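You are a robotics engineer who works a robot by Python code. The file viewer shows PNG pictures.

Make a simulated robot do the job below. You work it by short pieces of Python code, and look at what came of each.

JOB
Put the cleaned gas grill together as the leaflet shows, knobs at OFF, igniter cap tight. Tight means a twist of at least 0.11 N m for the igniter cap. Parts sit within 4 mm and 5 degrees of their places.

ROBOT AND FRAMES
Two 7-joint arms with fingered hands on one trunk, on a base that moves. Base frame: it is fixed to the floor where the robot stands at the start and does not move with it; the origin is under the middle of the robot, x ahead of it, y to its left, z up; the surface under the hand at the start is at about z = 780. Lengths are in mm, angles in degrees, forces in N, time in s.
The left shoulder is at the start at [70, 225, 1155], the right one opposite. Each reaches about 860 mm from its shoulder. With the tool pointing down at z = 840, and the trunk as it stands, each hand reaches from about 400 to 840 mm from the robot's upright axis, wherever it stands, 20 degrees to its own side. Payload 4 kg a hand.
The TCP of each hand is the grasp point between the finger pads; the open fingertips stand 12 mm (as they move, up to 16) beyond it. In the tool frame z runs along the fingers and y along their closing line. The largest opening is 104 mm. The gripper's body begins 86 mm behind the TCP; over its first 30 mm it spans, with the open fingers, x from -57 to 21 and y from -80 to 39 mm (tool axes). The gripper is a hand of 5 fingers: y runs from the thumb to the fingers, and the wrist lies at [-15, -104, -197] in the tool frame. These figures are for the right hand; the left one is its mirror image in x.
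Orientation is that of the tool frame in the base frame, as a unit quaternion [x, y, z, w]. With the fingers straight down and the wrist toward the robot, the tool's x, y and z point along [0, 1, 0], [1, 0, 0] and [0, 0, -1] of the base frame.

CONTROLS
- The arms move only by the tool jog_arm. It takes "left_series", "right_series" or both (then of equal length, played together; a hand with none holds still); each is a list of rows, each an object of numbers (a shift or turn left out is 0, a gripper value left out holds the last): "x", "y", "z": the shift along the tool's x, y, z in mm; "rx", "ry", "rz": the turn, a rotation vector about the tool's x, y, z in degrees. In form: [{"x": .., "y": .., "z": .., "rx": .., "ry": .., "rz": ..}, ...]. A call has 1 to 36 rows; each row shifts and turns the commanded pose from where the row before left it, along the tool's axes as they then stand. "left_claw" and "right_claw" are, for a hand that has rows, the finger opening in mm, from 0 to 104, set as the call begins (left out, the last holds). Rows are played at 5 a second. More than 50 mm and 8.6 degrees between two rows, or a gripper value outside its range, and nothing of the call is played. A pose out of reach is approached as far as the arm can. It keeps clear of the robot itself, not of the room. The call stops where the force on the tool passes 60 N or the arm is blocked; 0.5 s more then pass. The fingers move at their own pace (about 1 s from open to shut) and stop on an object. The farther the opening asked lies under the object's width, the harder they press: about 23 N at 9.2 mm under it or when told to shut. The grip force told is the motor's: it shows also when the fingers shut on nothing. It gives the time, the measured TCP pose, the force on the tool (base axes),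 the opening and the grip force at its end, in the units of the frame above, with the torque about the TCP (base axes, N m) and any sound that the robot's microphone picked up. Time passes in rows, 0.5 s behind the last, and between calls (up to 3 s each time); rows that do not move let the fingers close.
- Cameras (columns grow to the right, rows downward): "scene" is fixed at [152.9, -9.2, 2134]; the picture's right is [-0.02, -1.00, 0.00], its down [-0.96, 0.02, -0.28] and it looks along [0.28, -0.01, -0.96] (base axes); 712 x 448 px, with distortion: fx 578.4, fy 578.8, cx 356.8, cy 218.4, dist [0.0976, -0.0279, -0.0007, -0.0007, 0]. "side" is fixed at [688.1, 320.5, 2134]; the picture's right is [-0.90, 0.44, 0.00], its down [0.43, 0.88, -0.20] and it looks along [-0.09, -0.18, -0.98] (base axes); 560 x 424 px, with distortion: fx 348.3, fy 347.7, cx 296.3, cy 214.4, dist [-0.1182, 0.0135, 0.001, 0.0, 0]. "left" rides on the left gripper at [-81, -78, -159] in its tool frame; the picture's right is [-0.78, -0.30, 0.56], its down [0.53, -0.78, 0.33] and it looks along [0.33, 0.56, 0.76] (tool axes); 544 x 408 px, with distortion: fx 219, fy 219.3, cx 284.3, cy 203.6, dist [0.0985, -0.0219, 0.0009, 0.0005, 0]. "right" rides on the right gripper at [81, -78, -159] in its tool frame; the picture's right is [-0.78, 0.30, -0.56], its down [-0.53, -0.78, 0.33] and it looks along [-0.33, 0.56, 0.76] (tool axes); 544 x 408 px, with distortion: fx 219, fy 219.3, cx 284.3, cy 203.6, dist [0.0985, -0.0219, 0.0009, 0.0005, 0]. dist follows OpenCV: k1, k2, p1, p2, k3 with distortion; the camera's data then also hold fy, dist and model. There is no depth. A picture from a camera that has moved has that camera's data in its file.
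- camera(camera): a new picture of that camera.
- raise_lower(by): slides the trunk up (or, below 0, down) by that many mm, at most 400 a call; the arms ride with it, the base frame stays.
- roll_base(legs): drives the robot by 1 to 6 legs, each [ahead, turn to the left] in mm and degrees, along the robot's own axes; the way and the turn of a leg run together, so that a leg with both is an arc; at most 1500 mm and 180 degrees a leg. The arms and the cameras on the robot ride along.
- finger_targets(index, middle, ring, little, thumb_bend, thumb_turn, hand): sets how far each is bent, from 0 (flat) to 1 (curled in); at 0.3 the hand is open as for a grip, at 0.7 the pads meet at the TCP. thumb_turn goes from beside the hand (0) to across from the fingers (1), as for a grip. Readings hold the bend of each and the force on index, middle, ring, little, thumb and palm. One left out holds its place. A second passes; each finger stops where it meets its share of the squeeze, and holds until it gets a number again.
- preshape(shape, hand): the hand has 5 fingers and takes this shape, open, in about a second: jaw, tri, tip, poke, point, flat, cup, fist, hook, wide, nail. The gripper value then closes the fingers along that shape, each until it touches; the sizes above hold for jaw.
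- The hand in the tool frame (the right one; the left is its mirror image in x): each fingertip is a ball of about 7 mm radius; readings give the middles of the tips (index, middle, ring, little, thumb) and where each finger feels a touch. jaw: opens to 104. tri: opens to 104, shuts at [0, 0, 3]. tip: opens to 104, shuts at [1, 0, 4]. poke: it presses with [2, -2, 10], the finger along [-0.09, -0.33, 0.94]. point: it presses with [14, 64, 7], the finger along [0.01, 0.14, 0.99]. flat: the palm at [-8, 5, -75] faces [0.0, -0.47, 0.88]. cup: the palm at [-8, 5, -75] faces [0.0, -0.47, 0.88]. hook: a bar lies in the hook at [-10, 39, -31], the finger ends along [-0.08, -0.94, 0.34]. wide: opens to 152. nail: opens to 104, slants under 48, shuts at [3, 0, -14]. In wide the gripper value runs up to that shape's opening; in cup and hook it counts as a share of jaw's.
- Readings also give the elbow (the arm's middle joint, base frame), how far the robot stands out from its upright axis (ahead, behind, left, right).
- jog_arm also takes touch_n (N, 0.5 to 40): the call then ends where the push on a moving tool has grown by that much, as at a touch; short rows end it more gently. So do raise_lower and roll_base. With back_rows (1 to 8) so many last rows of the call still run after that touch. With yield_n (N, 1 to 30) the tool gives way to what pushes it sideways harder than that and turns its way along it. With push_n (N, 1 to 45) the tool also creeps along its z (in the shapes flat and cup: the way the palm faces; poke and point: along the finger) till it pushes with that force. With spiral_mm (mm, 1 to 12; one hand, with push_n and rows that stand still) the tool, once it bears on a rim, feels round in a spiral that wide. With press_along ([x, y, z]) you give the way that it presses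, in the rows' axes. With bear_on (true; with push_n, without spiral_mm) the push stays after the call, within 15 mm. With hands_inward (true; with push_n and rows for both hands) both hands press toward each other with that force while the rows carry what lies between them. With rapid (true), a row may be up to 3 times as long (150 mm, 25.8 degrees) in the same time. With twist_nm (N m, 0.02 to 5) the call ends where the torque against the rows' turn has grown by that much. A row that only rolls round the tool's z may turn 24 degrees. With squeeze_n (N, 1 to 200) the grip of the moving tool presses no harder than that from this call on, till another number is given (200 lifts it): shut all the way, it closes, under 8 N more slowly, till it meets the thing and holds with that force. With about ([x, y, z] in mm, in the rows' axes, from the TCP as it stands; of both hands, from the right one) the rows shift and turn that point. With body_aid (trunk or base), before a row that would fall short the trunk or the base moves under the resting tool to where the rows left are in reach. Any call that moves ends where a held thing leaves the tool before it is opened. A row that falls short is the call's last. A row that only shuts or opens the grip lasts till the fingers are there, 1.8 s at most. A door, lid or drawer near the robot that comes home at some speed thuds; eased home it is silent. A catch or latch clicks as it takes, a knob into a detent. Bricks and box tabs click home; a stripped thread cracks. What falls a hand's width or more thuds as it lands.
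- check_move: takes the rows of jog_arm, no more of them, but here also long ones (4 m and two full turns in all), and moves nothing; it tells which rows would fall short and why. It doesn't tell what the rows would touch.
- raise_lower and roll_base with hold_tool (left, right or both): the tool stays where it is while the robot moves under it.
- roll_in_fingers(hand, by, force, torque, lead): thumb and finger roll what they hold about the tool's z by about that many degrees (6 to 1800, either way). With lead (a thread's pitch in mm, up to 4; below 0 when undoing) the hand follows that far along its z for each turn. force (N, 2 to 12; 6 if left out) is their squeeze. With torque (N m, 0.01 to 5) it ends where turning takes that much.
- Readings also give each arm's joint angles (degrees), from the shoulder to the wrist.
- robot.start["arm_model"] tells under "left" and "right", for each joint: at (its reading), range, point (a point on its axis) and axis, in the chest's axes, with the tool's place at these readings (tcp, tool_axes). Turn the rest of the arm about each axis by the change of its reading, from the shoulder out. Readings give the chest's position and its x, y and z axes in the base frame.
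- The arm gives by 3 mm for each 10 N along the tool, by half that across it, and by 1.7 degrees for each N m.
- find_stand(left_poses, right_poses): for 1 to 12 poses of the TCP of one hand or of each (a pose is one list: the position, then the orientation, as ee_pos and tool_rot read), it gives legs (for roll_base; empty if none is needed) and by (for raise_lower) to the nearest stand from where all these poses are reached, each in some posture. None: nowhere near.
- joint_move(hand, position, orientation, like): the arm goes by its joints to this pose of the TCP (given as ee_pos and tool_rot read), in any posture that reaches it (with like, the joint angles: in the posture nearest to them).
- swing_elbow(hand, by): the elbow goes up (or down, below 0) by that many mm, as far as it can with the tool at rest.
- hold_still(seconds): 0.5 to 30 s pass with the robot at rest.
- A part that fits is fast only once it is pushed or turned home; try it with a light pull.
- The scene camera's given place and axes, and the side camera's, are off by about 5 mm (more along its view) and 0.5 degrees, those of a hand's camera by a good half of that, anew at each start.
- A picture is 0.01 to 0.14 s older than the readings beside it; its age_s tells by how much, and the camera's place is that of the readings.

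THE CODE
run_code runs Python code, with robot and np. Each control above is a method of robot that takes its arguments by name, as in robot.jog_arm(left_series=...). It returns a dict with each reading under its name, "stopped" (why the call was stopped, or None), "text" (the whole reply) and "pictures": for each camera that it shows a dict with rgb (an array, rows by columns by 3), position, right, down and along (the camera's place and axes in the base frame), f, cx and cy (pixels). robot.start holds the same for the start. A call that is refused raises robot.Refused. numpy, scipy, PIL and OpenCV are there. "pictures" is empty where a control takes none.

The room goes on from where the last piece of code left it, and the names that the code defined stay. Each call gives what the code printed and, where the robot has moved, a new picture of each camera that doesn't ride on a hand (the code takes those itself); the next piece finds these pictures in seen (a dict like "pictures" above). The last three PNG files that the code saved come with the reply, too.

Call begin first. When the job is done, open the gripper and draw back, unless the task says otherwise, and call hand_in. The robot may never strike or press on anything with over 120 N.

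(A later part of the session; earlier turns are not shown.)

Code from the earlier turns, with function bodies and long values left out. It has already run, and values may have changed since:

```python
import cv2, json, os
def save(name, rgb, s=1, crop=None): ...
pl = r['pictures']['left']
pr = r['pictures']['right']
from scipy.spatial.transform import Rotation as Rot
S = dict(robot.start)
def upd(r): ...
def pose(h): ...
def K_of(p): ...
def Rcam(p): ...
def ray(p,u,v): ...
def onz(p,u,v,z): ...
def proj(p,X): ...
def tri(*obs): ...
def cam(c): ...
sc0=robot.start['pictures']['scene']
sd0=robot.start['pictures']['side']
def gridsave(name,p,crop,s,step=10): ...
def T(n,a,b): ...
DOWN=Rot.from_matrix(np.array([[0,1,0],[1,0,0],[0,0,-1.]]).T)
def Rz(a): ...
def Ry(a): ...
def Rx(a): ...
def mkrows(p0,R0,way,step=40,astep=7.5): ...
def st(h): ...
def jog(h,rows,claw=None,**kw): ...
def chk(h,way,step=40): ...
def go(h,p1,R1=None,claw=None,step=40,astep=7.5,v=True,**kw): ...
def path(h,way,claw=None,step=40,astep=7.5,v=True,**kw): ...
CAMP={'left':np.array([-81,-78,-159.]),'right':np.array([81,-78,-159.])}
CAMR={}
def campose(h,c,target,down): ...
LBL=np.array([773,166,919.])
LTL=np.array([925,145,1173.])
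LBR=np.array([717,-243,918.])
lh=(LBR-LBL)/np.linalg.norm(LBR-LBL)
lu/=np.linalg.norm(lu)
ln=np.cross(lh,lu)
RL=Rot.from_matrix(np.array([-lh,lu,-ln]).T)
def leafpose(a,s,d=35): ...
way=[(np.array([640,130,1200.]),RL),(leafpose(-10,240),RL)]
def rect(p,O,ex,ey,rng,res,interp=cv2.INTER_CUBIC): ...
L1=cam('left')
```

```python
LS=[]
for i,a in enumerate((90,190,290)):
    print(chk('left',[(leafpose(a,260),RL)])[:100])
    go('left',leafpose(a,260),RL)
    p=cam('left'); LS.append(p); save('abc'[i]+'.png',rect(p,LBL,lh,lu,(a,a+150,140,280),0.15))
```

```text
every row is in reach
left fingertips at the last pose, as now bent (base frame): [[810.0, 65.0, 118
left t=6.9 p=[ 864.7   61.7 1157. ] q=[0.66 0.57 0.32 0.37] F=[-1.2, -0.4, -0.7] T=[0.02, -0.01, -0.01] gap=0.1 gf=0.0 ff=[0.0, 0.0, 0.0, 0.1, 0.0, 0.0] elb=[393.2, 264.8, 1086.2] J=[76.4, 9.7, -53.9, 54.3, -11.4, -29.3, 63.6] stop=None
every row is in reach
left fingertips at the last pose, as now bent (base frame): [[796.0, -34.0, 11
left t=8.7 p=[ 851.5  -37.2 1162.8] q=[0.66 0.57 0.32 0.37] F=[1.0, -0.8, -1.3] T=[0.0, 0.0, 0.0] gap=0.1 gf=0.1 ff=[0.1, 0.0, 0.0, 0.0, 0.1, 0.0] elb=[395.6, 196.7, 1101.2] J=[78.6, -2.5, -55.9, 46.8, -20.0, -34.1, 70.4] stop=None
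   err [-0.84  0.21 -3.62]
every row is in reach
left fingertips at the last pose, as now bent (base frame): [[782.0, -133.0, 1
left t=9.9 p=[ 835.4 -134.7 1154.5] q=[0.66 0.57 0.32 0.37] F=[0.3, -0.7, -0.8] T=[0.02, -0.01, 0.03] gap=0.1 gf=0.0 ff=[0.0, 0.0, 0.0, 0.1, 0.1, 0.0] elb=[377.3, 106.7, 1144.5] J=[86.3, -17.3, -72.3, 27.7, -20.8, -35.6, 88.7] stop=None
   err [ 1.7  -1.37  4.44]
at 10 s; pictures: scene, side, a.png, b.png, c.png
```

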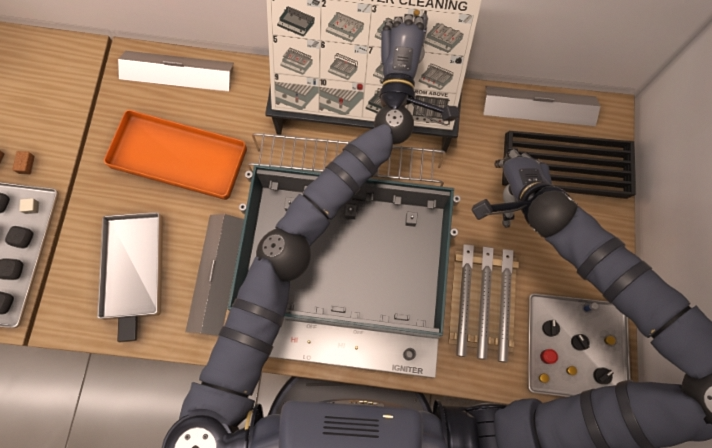

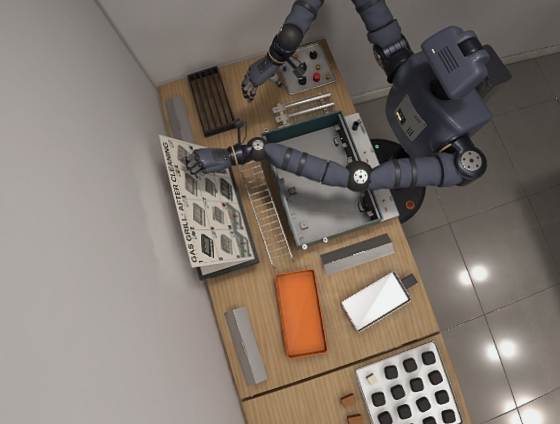

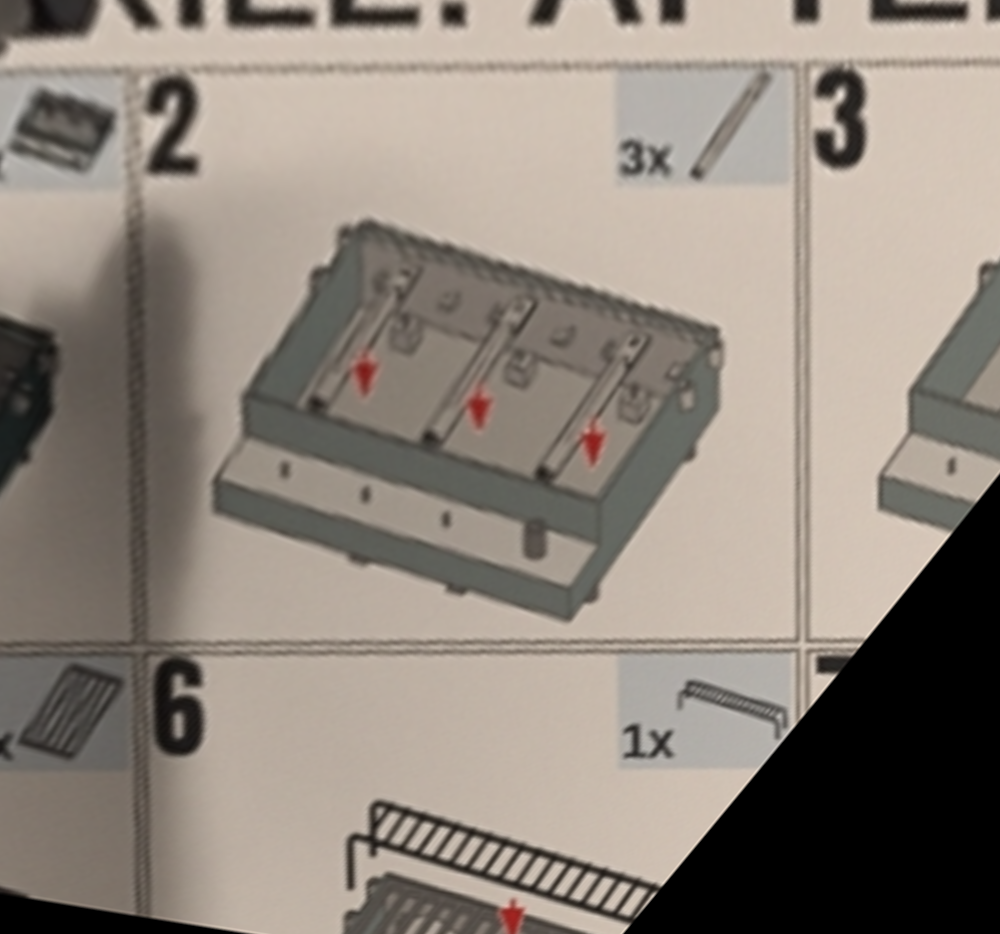

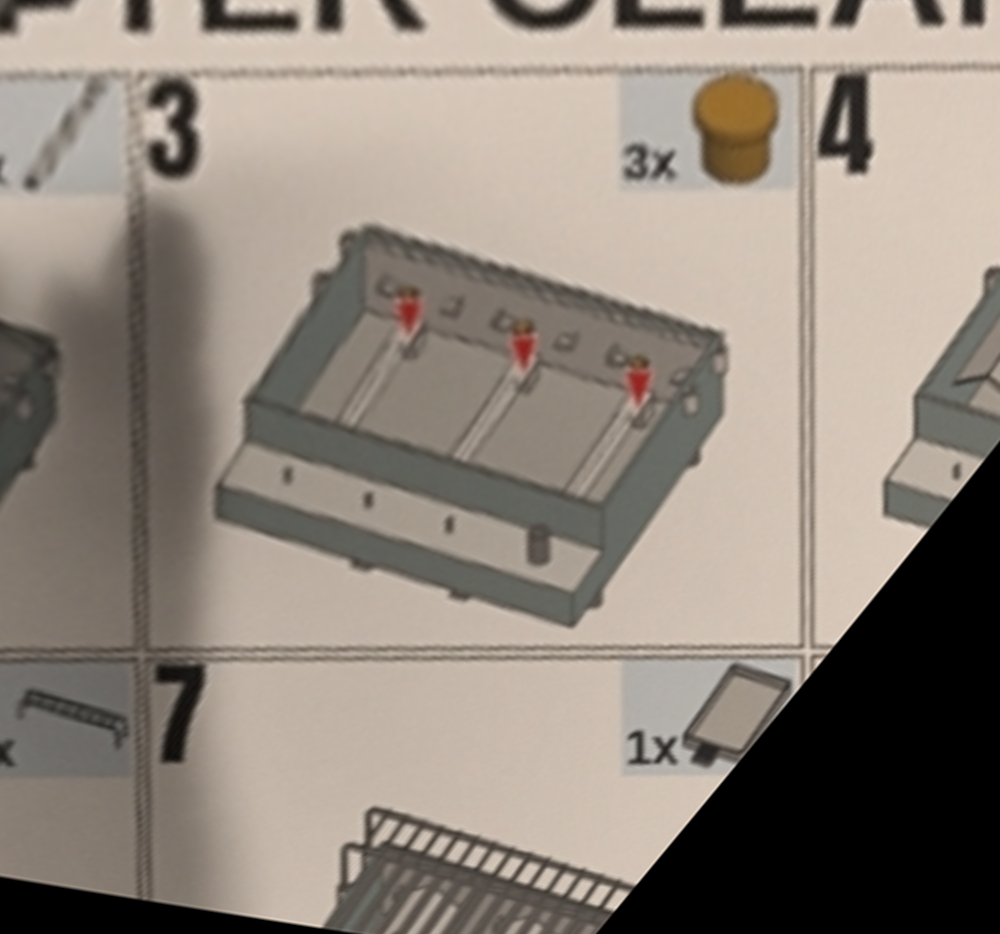

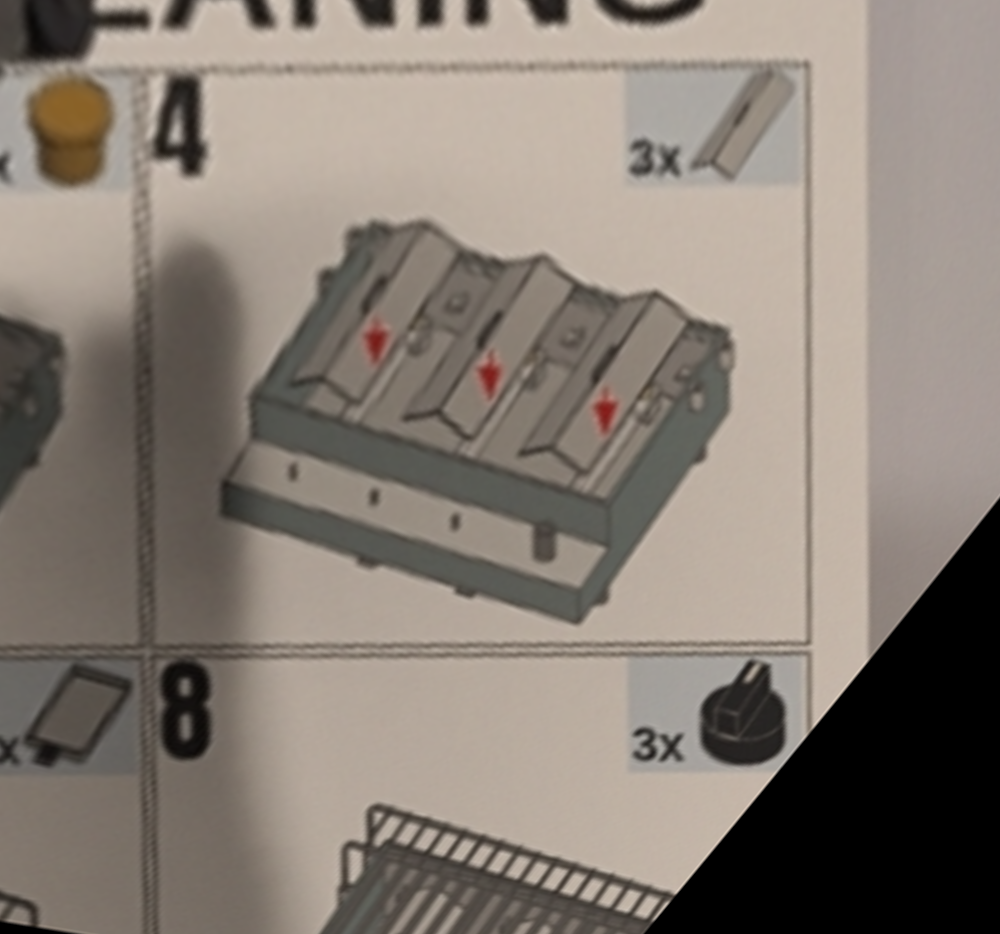

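```python
def settle(t=0.5): return upd(robot.hold_still(seconds=t))
def path(h,way,claw=None,step=40,astep=7.5,v=True,rest=True,**kw):
    p,R=pose(h); rows=mkrows(p,R,way,step,astep)
    for i in range(0,len(rows),36):
        r=jog(h,rows[i:i+36],claw,**kw)
        if r['stopped']: print('STOPPED',r['stopped']); break
    if rest: settle()
    if v:
        st(h); e=np.array(way[-1][0])-pose(h)[0]
        if np.linalg.norm(e)>2.5: print('   err',e)
    return r
settle()
for i,a in enumerate((290,190,90)):
    go('left',leafpose(a,175),RL)
    p=cam('left'); LS.append(p); save('abc'[i]+'.png',rect(p,LBL,lh,lu,(a,a+150,50,195),0.15))
```

```text
left t=11.9 p=[ 795.4 -130.  1085.9] q=[0.66 0.57 0.32 0.37] F=[0.9, 0.2, 0.2] T=[-0.02, 0.01, -0.04] gap=0.1 gf=0.1 ff=[0.0, 0.1, 0.1, 0.0, 0.0, 0.1] elb=[389.4, 165.1, 1113.1] J=[82.0, -6.8, -86.7, 50.7, -18.0, -50.2, 97.1] stop=None
left t=13.4 p=[ 805.1  -26.4 1090.3] q=[0.66 0.57 0.32 0.37] F=[0.5, 0.0, 0.1] T=[0.04, 0.01, -0.02] gap=0.1 gf=0.1 ff=[0.0, 0.1, 0.0, 0.0, 0.0, 0.1] elb=[396.7, 263.6, 1114.9] J=[82.7, 10.3, -87.6, 66.4, -16.5, -48.8, 97.5] stop=None
   err [ 2.04 -4.46 -3.87]
left t=15.0 p=[ 820.9   64.8 1085.4] q=[0.66 0.57 0.32 0.37] F=[0.2, 0.2, 0.2] T=[0.04, 0.0, -0.02] gap=0.1 gf=0.1 ff=[0.0, 0.0, 0.0, 0.0, 0.0, 0.0] elb=[380.5, 327.2, 1112.3] J=[82.1, 21.6, -86.8, 70.0, -18.5, -41.3, 100.0] stop=None
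   err [-0.19  3.42  1.27]
at 15 s; pictures: scene, side, a.png, b.png, c.png
```

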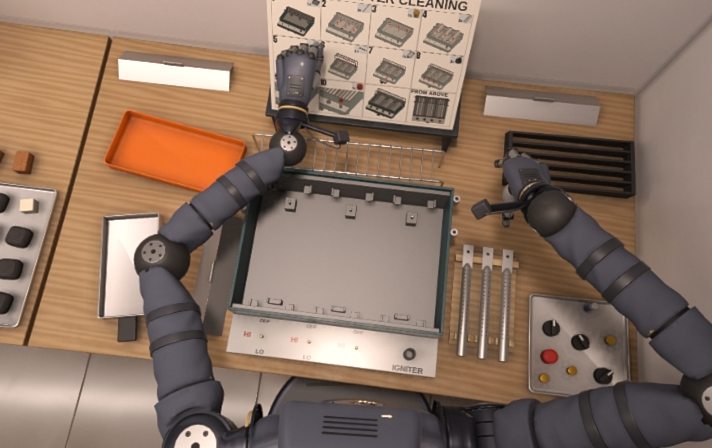

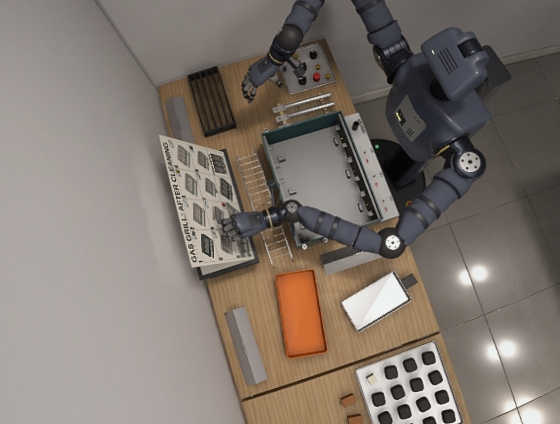

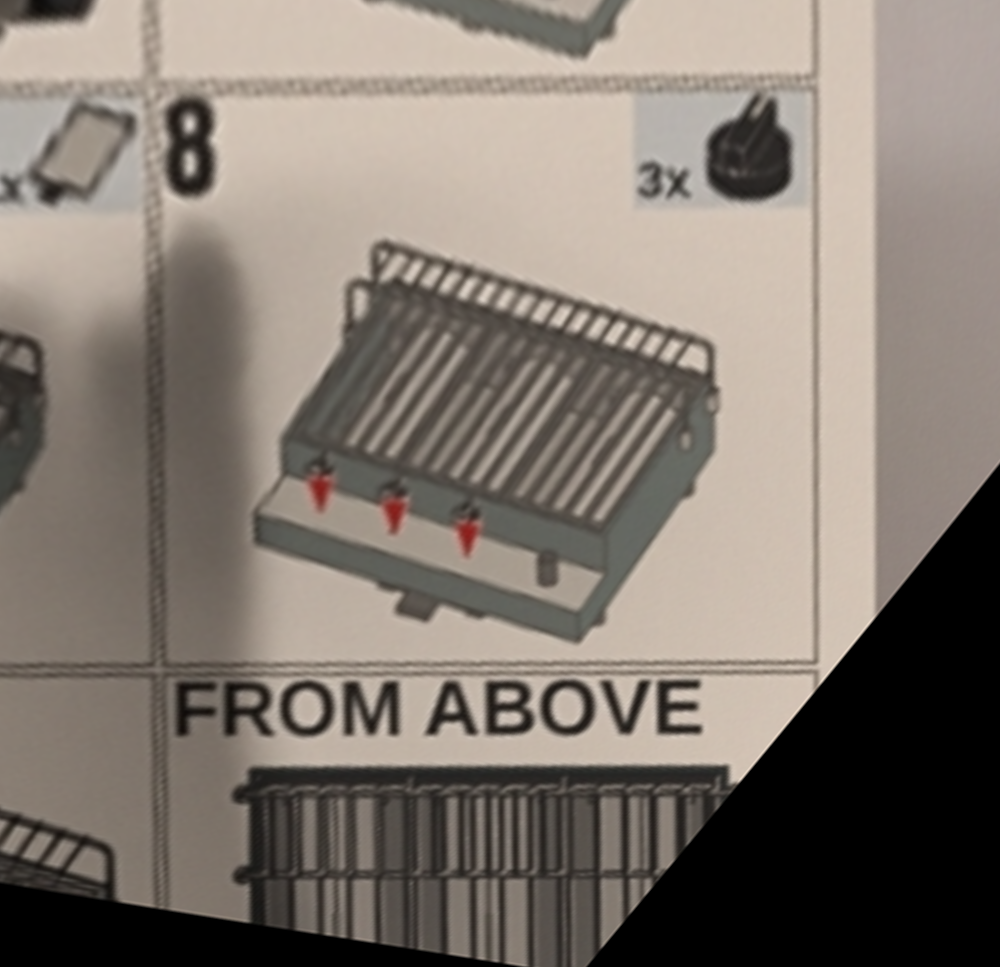

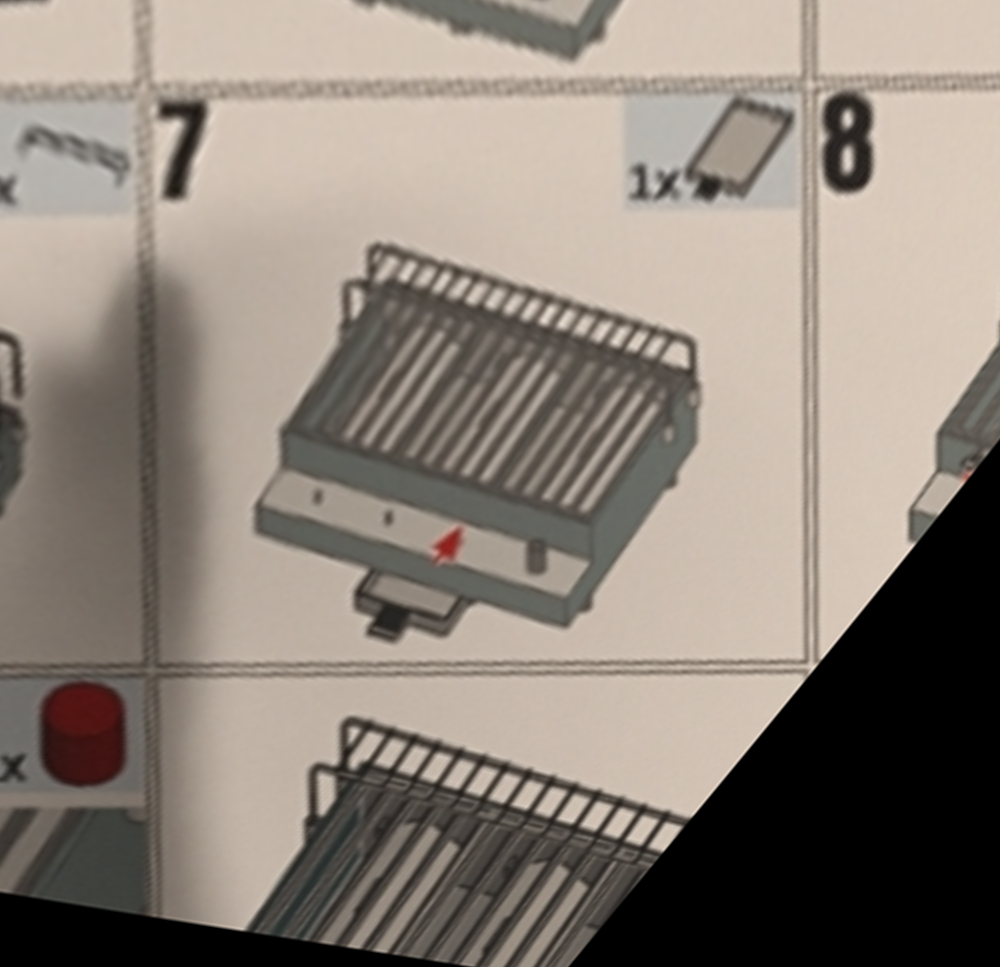

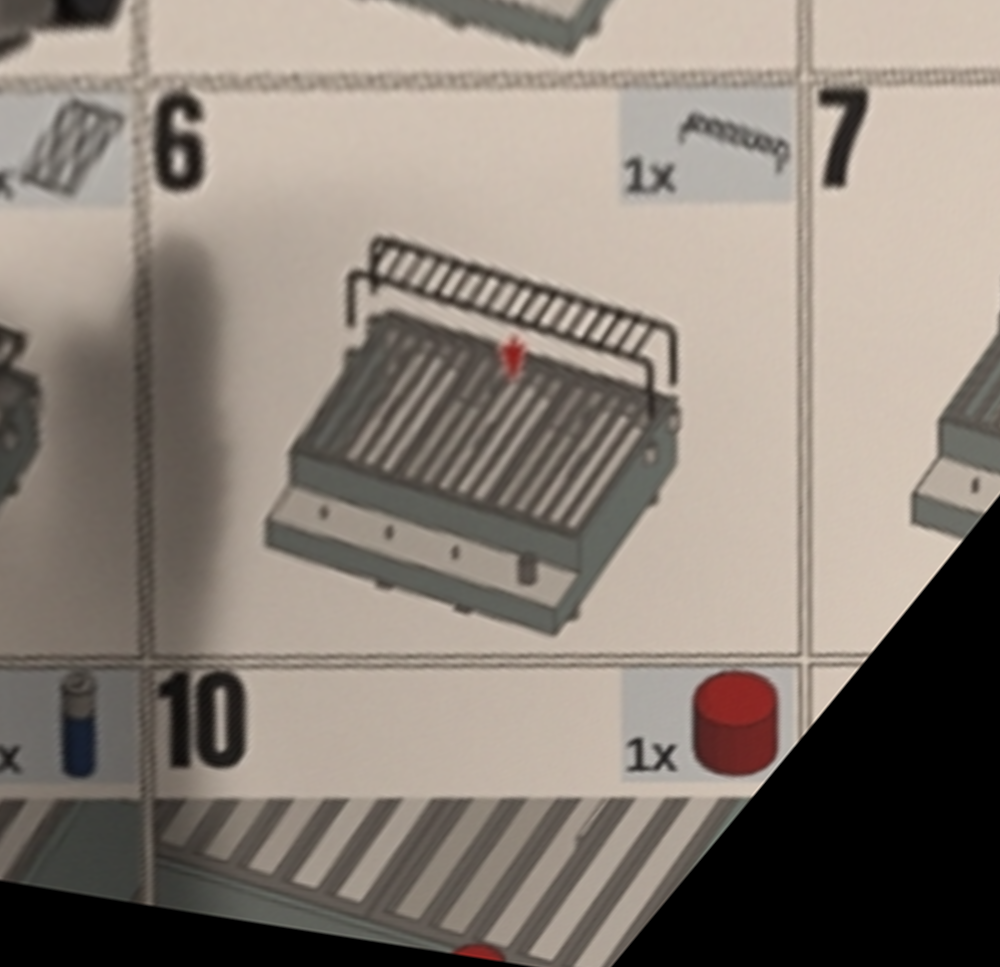

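```python
for i,a in enumerate((10,180,280)):
    go('left',leafpose(a,105),RL)
    p=cam('left'); LS.append(p); save('abc'[i]+'.png',rect(p,LBL,lh,lu,(a-10,a+(180 if i==0 else 150),-10,130),0.15))
```

```text
left t=16.7 p=[ 798.3  155.2 1024.9] q=[0.66 0.57 0.33 0.37] F=[-0.1, -0.4, 0.4] T=[0.03, 0.0, -0.01] gap=0.1 gf=0.0 ff=[0.0, 0.0, 0.0, 0.0, 0.0, 0.1] elb=[343.4, 397.3, 1080.2] J=[74.1, 34.8, -85.0, 78.0, -30.6, -37.6, 108.8] stop=None
   err [-2.58 -2.67  2.05]
left t=18.7 p=[ 770.   -18.4 1026.2] q=[0.66 0.57 0.33 0.37] F=[0.1, -0.7, -0.5] T=[0.03, 0.02, 0.04] gap=0.1 gf=0.1 ff=[0.0, 0.0, 0.0, 0.0, 0.0, 0.0] elb=[386.7, 289.7, 1069.3] J=[74.9, 14.4, -87.1, 75.3, -24.5, -54.3, 99.8] stop=None
   err [2.66 2.5  0.33]
left t=20.3 p=[ 758.3 -115.6 1031. ] q=[0.66 0.57 0.33 0.37] F=[0.4, 0.3, 0.0] T=[-0.02, 0.0, 0.02] gap=0.1 gf=0.2 ff=[0.1, 0.0, 0.1, 0.0, 0.0, 0.0] elb=[387.3, 201.3, 1074.0] J=[75.0, -1.0, -87.5, 63.2, -24.4, -57.4, 98.8] stop=None
   err [ 0.79  0.63 -4.71]
at 20 s; pictures: scene, side, a.png, b.png, c.png
```

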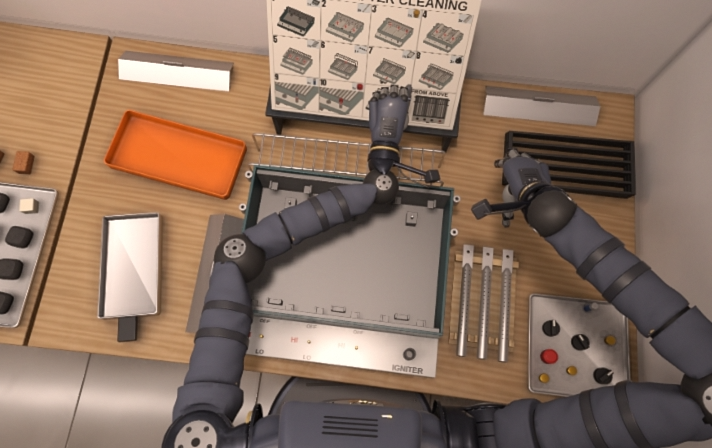

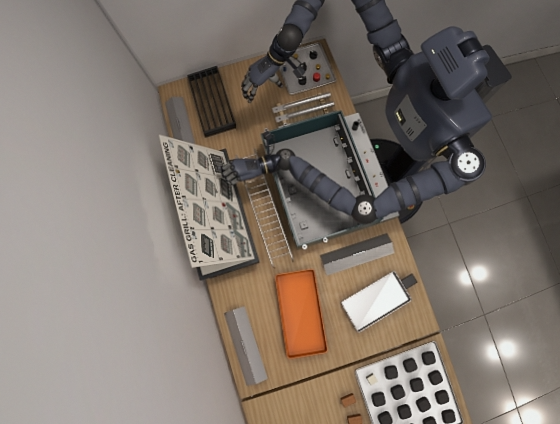

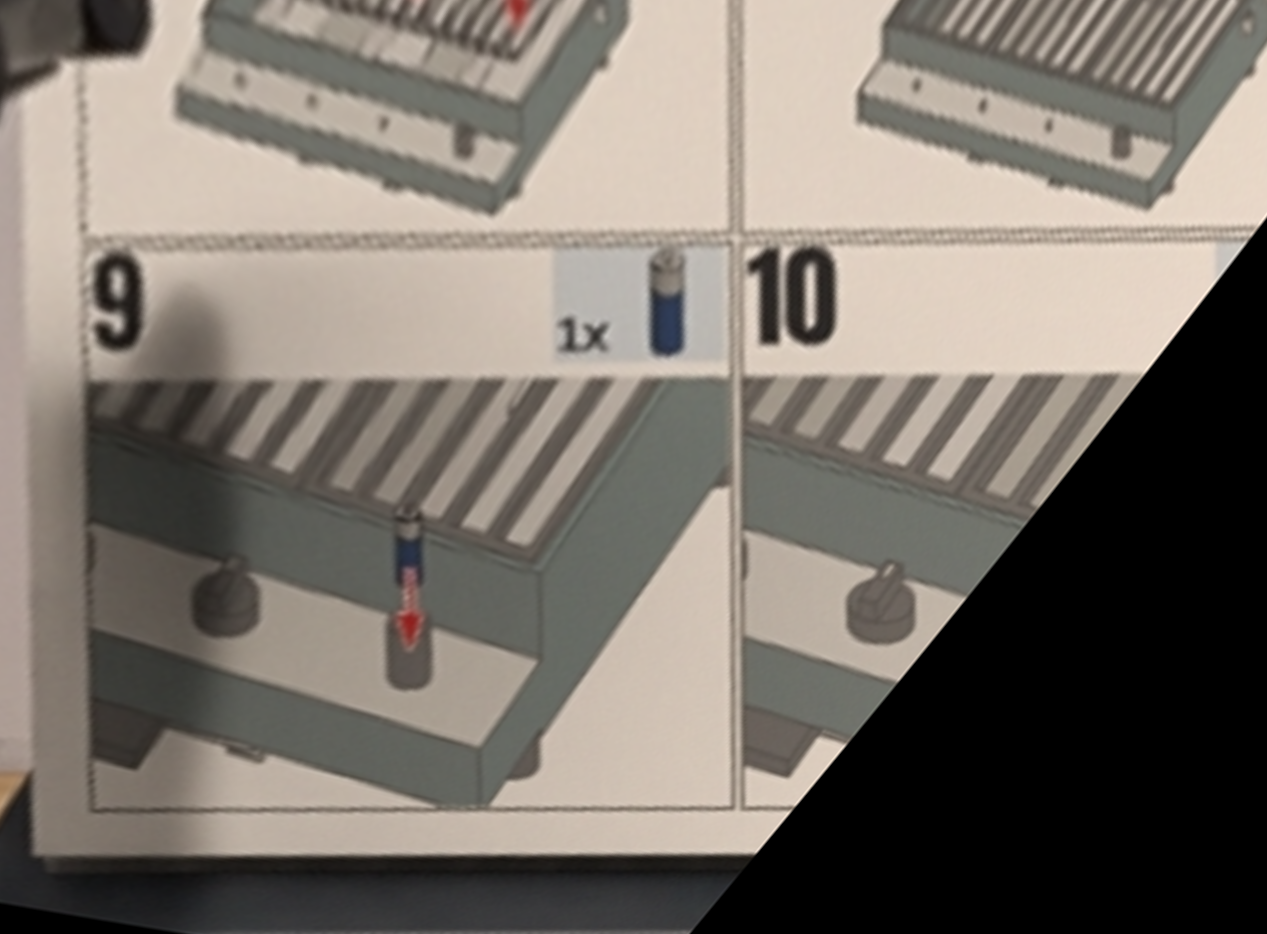

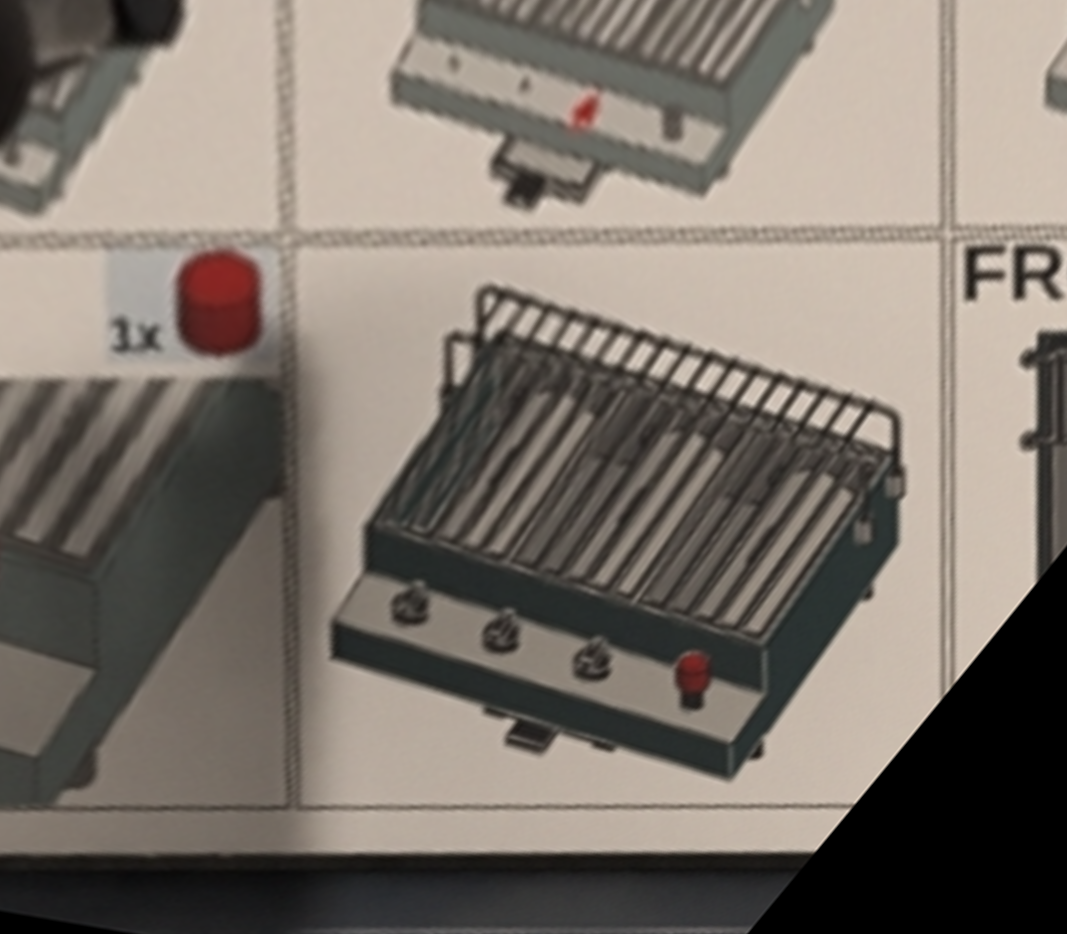

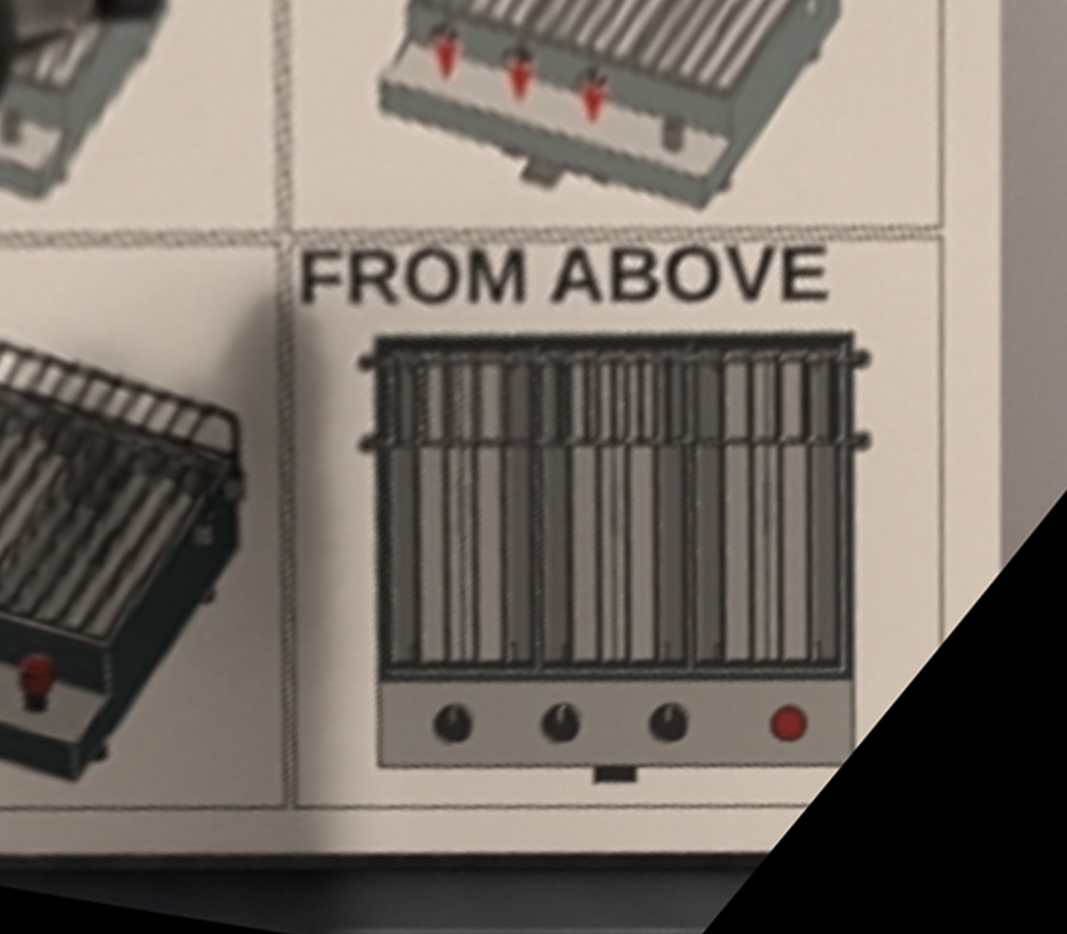

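```python
path('left',[(np.array([680,-60,1130.]),RL),(np.array([620,120,1150.]),DOWN)])
p0,R0=pose('left')
for d in [dict(x=0),dict(x=40),dict(x=40),dict(x=-40),dict(x=-40),dict(y=-40),dict(y=40),dict(z=40),dict(z=-40),dict(x=2),dict(x=2),dict(x=-2),dict(x=-2)]:
    r=jog('left',[d]); a=pose('left')[0]; settle(); p,R=pose('left')
    print(d,a-p0,p-p0,np.degrees((R*R0.inv()).as_rotvec()),S['chest position'])
print(r['text'])
```

```text
left t=23.7 p=[ 621.5  124.3 1147.9] q=[ 0.71  0.71 -0.   -0.  ] F=[-0.6, -0.9, 0.1] T=[0.03, -0.02, -0.02] gap=0.1 gf=0.1 ff=[0.1, 0.1, 0.0, 0.1, 0.1, 0.0] elb=[365.4, 365.1, 1198.6] J=[96.4, 28.4, -64.7, 86.4, 63.1, -97.1, 50.5] stop=None
   err [-1.5 -4.3  2.1]
{'x': 0} [-0.7 -1.3  0. ] [-0.7 -1.3  0. ] [0. 0. 0.] [0.2, -0.8, 1153.6]
{'x': 40} [-0.8 39.8 -0.6] [-0.9 40.2 -0.7] [0. 0. 0.] [-0.6, -0.0, 1154.4]
{'x': 40} [ 0.8 78.9  0. ] [-1.5 80.5 -0.5] [0. 0. 0.] [0.8, -0.8, 1154.2]
{'x': -40} [ 2.5 36.6 -0.7] [ 2.6 38.4  0. ] [-0.16 -0.   -0.16] [1.7, -0.1, 1154.1]
{'x': -40} [ 1.9 -1.4  0.1] [ 2.1 -1.8 -0.1] [-0.24  0.08 -0.08] [0.5, 0.0, 1153.8]
{'y': -40} [-37.4   1.1   2.2] [-37.2   1.1   2.1] [-0.16 -0.   -0.08] [0.4, 0.0, 1153.8]
{'y': 40} [ 1.6 -1.4  2.6] [ 2.2 -0.2  3.3] [-0.16 -0.    0.  ] [1.1, -0.0, 1154.6]
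{'z': 40} [ -3.3   0.  -38.2] [ -3.8  -0.2 -38.1] [-0.16 -0.    0.  ] [1.7, 0.0, 1153.2]
{'z': -40} [-1.5 -0.4  1.6] [-1.1  0.   1.3] [-0.24 -0.08 -0.08] [0.4, 0.5, 1154.1]
{'x': 2} [-2.8  2.5  0.6] [-2.8  2.3  0.6] [-0.16 -0.    0.  ] [0.5, 0.6, 1154.1]
{'x': 2} [-1.9  3.1  3.1] [-2.  3.  3.] [-0.16 -0.    0.  ] [0.5, 0.6, 1154.1]
{'x': -2} [-0.8  1.6  1.4] [-0.7  1.8  1.6] [-0.16 -0.    0.  ] [0.5, 0.6, 1154.1]
{'x': -2} [0.5 0.7 1.2] [0.9 0.  3.2] [-0.16 -0.    0.  ] [0.3, -1.2, 1157.8]
t: 40.1
left_ee_pos: [622.0, 125.0, 1149.1]
left_tool_rot: [0.707, 0.707, -0.005, 0.0]
left_ft_force: [-0.2, 0.5, -0.3]
left_wrist_torque: [-0.02, 0.04, 0.0]
left_finger_gap: 0.1
left_grip_force: 0.0
left_shape: fist
left_bend: [1.0, 1.0, 1.0, 1.0, 0.85, 0.83]
left_finger forces: [0.0, 0.0, 0.0, 0.0, 0.0, 0.0]
left_fingertips: [[-6.5, -5.1, -58.0], [9.6, -8.3, -58.4], [24.8, -10.3, -62.3], [36.3, -9.4, -67.2], [-20.9, 18.4, -19.5]]
left_joint angles: [95.8, 28.4, -64.2, 86.4, 62.7, -97.1, 50.3]
left_elbow: [368.3, 366.0, 1199.0]
right_ee_pos: [505.1, -300.0, 1095.7]
right_tool_rot: [0.708, 0.707, 0.0, 0.0]
right_ft_force: [-0.3, -0.3, 0.1]
right_wrist_torque: [-0.01, 0.0, -0.01]
right_finger_gap: 103.5
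right_grip_force: 0.2
right_shape: jaw
right_bend: [0.3, 0.3, 0.3, 0.3, 0.3, 0.97]
right_finger forces: [0.1, 0.1, 0.0, 0.0, 0.0, 0.0]
right_fingertips: [[5.4, 58.5, 2.8], [-10.9, 58.5, 4.7], [-28.0, 59.0, -0.6], [-42.6, 56.6, -18.6], [-0.3, -59.1, 2.0]]
right_joint angles: [-14.9, 129.0, 21.4, 117.1, 97.2, -47.7, 49.0]
right_elbow: [143.1, -475.6, 1361.7]
left joints allow a turn about the tool's z of: [110.0, -100.0]
trunk travel left (down, up): [-650.0, 290.0]
robot x, y, heading: [0.8, -0.3, -0.0]
stands out: [665.0, 270.0, 445.0, 558.0]
chest position: [0.3, -1.1, 1157.8]
chest axes: [[1.0, 0.0, -0.0002], [0.0, 1.0, 0.0], [0.0002, 0.0, 1.0]]
at 41 s; pictures: scene, side
```

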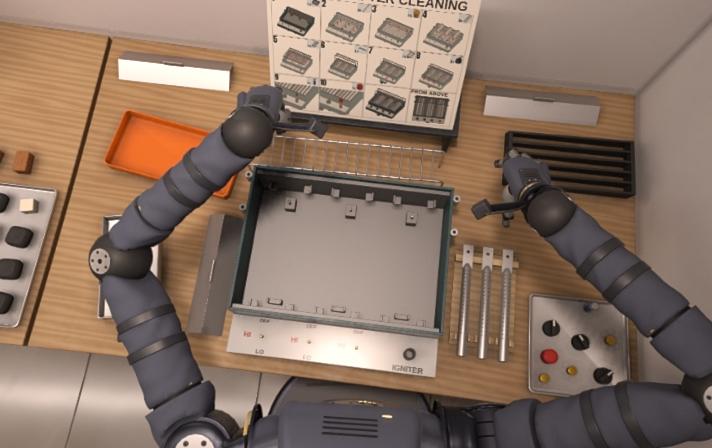

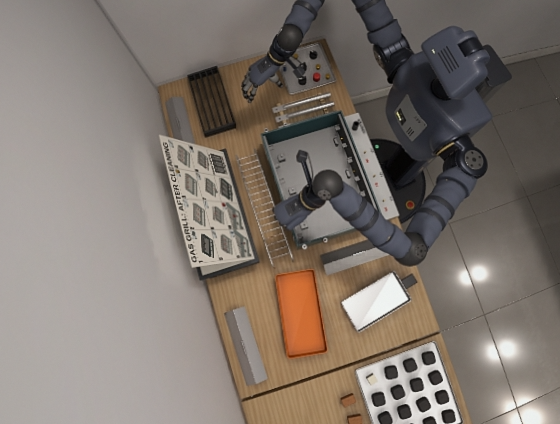

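```python
EST={}
def meas(h): return np.array(S[h+'_ee_pos'],float), Rot.from_quat(S[h+'_tool_rot'])
def reset(h):
    p,R=meas(h); EST[h]=dict(p=p,R=R,P=np.eye(3)*2.3,n=1,last=p.copy())
def fuse(h,force=False):
    E=EST[h]; p,R=meas(h)
    if np.linalg.norm(p-E['last'])<0.8 and not force: return
    E['last']=p.copy()
    F=np.array(S[h+'_ft_force']); 
    if np.linalg.norm(F)>4: return
    d=p-E['p']
    if np.linalg.norm(d)>9 and np.linalg.norm(d)>4*np.sqrt(np.trace(E['P'])): print('  [reset]',h,d); reset(h); return
    Kk=E['P']@np.linalg.inv(E['P']+np.eye(3)*2.3); E['p']=E['p']+Kk@d; E['P']=(np.eye(3)-Kk)@E['P']+np.eye(3)*0.01
    E['n']=min(E['n']+1,6); rv=(R*E['R'].inv()).as_rotvec()
    if np.degrees(np.linalg.norm(rv))>1.5: E['R']=R;E['n']=1
    else: E['R']=Rot.from_rotvec(rv/E['n'])*E['R']
def pose(h): return EST[h]['p'].copy(),EST[h]['R']
for h in ('left','right'): reset(h)
def applyrows(p,R,rows):
    for w in rows:
        p=p+R.apply([w.get('x',0),w.get('y',0),w.get('z',0)]); R=R*Rot.from_rotvec(np.radians([w.get('rx',0),w.get('ry',0),w.get('rz',0)]))
    return p,R
def jog(h,rows,claw=None,**kw):
    a={h+'_series':rows}
    if claw is not None: a[h+'_claw']=float(claw)
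    r=upd(robot.jog_arm(**a,**kw)); E=EST[h]
    p1,R1=applyrows(E['p'],E['R'],rows)
    soft=any(k in kw for k in ('push_n','yield_n','about','spiral_mm'))
    if r['stopped'] or soft:
        d=p1-E['p']; pm,Rm=meas(h)
        if not soft and np.linalg.norm(d)>1e-3 and np.degrees((R1*E['R'].inv()).magnitude())<1:
            d/=np.linalg.norm(d); s=(pm-E['p'])@d
            if np.linalg.norm(pm-E['p']-s*d)<6:
                E['p']=E['p']+s*d; E['P']=E['P']+np.outer(d,d)*2.3+np.eye(3)*0.2; E['last']=pm
            else: reset(h)
        else: reset(h)
    else: E['p'],E['R']=p1,R1
    return r
def settle(t=0.5):
    r=upd(robot.hold_still(seconds=t))
    for h in ('left','right'): fuse(h)
    return r
def st(h):
    p,R=pose(h); pm,Rm=meas(h)
    print(f"{h} t={S['t']} est={p} d={pm-p} q={np.round(Rm.as_quat(),3).tolist()} F={S[h+'_ft_force']} T={S[h+'_wrist_torque']} gap={S[h+'_finger_gap']} gf={S[h+'_grip_force']} ff={S[h+'_finger forces']} elb={S[h+'_elbow']} J={S[h+'_joint angles']}")
NOMP={'left':np.array([-81,-78,-159.]),'right':np.array([81,-78,-159.])}
CAMP=dict(NOMP)
PICS=[]
def cam(c):
    p=dict(robot.camera(camera=c)['pictures'][c]); p['cam']=c
    if c in ('left','right'):
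        P,R=pose(c); p['P'],p['R']=P,R; p['raw']=(p['position'].copy(),Rcam(p)); p['meas']=meas(c); setcam(p)
    elif c in globals().get('FIX',{}): p.update(FIX[c])
    p['id']=len(PICS); PICS.append(p); return p
def setcam(p):
    c=p['cam']; p['position']=p['P']+p['R'].apply(CAMP[c]); M=(p['R']*CAMR[c]).as_matrix(); p['right'],p['down'],p['along']=M.T
DL=Rz(-7.6)*DOWN
for tp,R in [((560,60,1080),Rz(-30)*DOWN),((480,140,1080),Rz(-60)*DOWN),((450,20,1100),Rz(-45)*DOWN)]:
    print(chk('left',[(np.array(tp,float),R)])[:200])
    go('left',np.array(tp,float),R); p=cam('left'); pm,Rm=p['meas']; print(Rm.inv().apply(p['raw'][0]-pm), np.degrees((Rm*CAMR['left']*Rot.from_matrix(p['raw'][1]).inv()).as_rotvec()))
    save('abc'[p['id']%3]+'.png',p['rgb'],2)
```

```text
every row is in reach
left fingertips at the last pose, as now bent (base frame): [[551.0, 56.0, 1135.0], [556.0, 70.0, 1135.0], [563.0, 85.0, 1139.0], [569.0, 96.0, 1144.0], [564.0, 32.0, 1096.0]]
left t=42.6 est=[ 559.7    59.6  1078.05] d=[-0.3  -0.4  -1.95] q=[0.867, 0.498, 0.002, -0.001] F=[-0.3, 1.1, 0.0] T=[0.01, 0.0, -0.04] gap=0.1 gf=0.0 ff=[0.1, 0.0, 0.0, 0.0, 0.1, 0.0] elb=[360.6, 378.8, 1140.1] J=[84.9, 31.1, -62.7, 101.7, 67.8, -85.3, 35.2]
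[ -81.47  -76.94 -158.09] [ 0.    0.06 -0.11]
every row is in reach
left fingertips at the last pose, as now bent (base frame): [[472.0, 141.0, 1137.0], [483.0, 151.0, 1137.0], [496.0, 160.0, 1141.0], [506.0, 166.0, 1146.0], [471.0, 114.0, 1098.0
left t=44.4 est=[ 480.2   139.46 1078.89] d=[ 0.4  -1.06 -2.19] q=[0.966, 0.26, 0.0, 0.002] F=[0.2, 0.4, 0.4] T=[0.03, 0.01, 0.02] gap=0.1 gf=0.0 ff=[0.0, 0.0, 0.1, 0.1, 0.1, 0.0] elb=[296.0, 463.8, 1122.0] J=[77.4, 49.1, -51.9, 112.6, 92.3, -82.3, 1.6]
[ -81.82  -77.01 -159.31] [-0.06 -0.15 -0.05]
every row is in reach
left fingertips at the last pose, as now bent (base frame): [[441.0, 19.0, 1158.0], [450.0, 32.0, 1158.0], [459.0, 45.0, 1162.0], [468.0, 53.0, 1167.0], [447.0, -7.0, 1119.0]]
left t=46.3 est=[ 449.54   19.8  1099.85] d=[-1.34 -0.6  -0.45] q=[0.924, 0.383, -0.001, -0.001] F=[-0.3, -0.5, 0.5] T=[-0.01, -0.03, 0.01] gap=0.1 gf=0.1 ff=[0.0, 0.0, 0.0, 0.0, 0.1, 0.0] elb=[361.2, 381.1, 1158.5] J=[88.7, 31.1, -60.5, 117.6, 78.5, -87.9, 39.0]
[ -81.52  -78.74 -160.51] [-0.07 -0.01 -0.03]
at 46 s; pictures: scene, side, a.png, b.png, c.png
```

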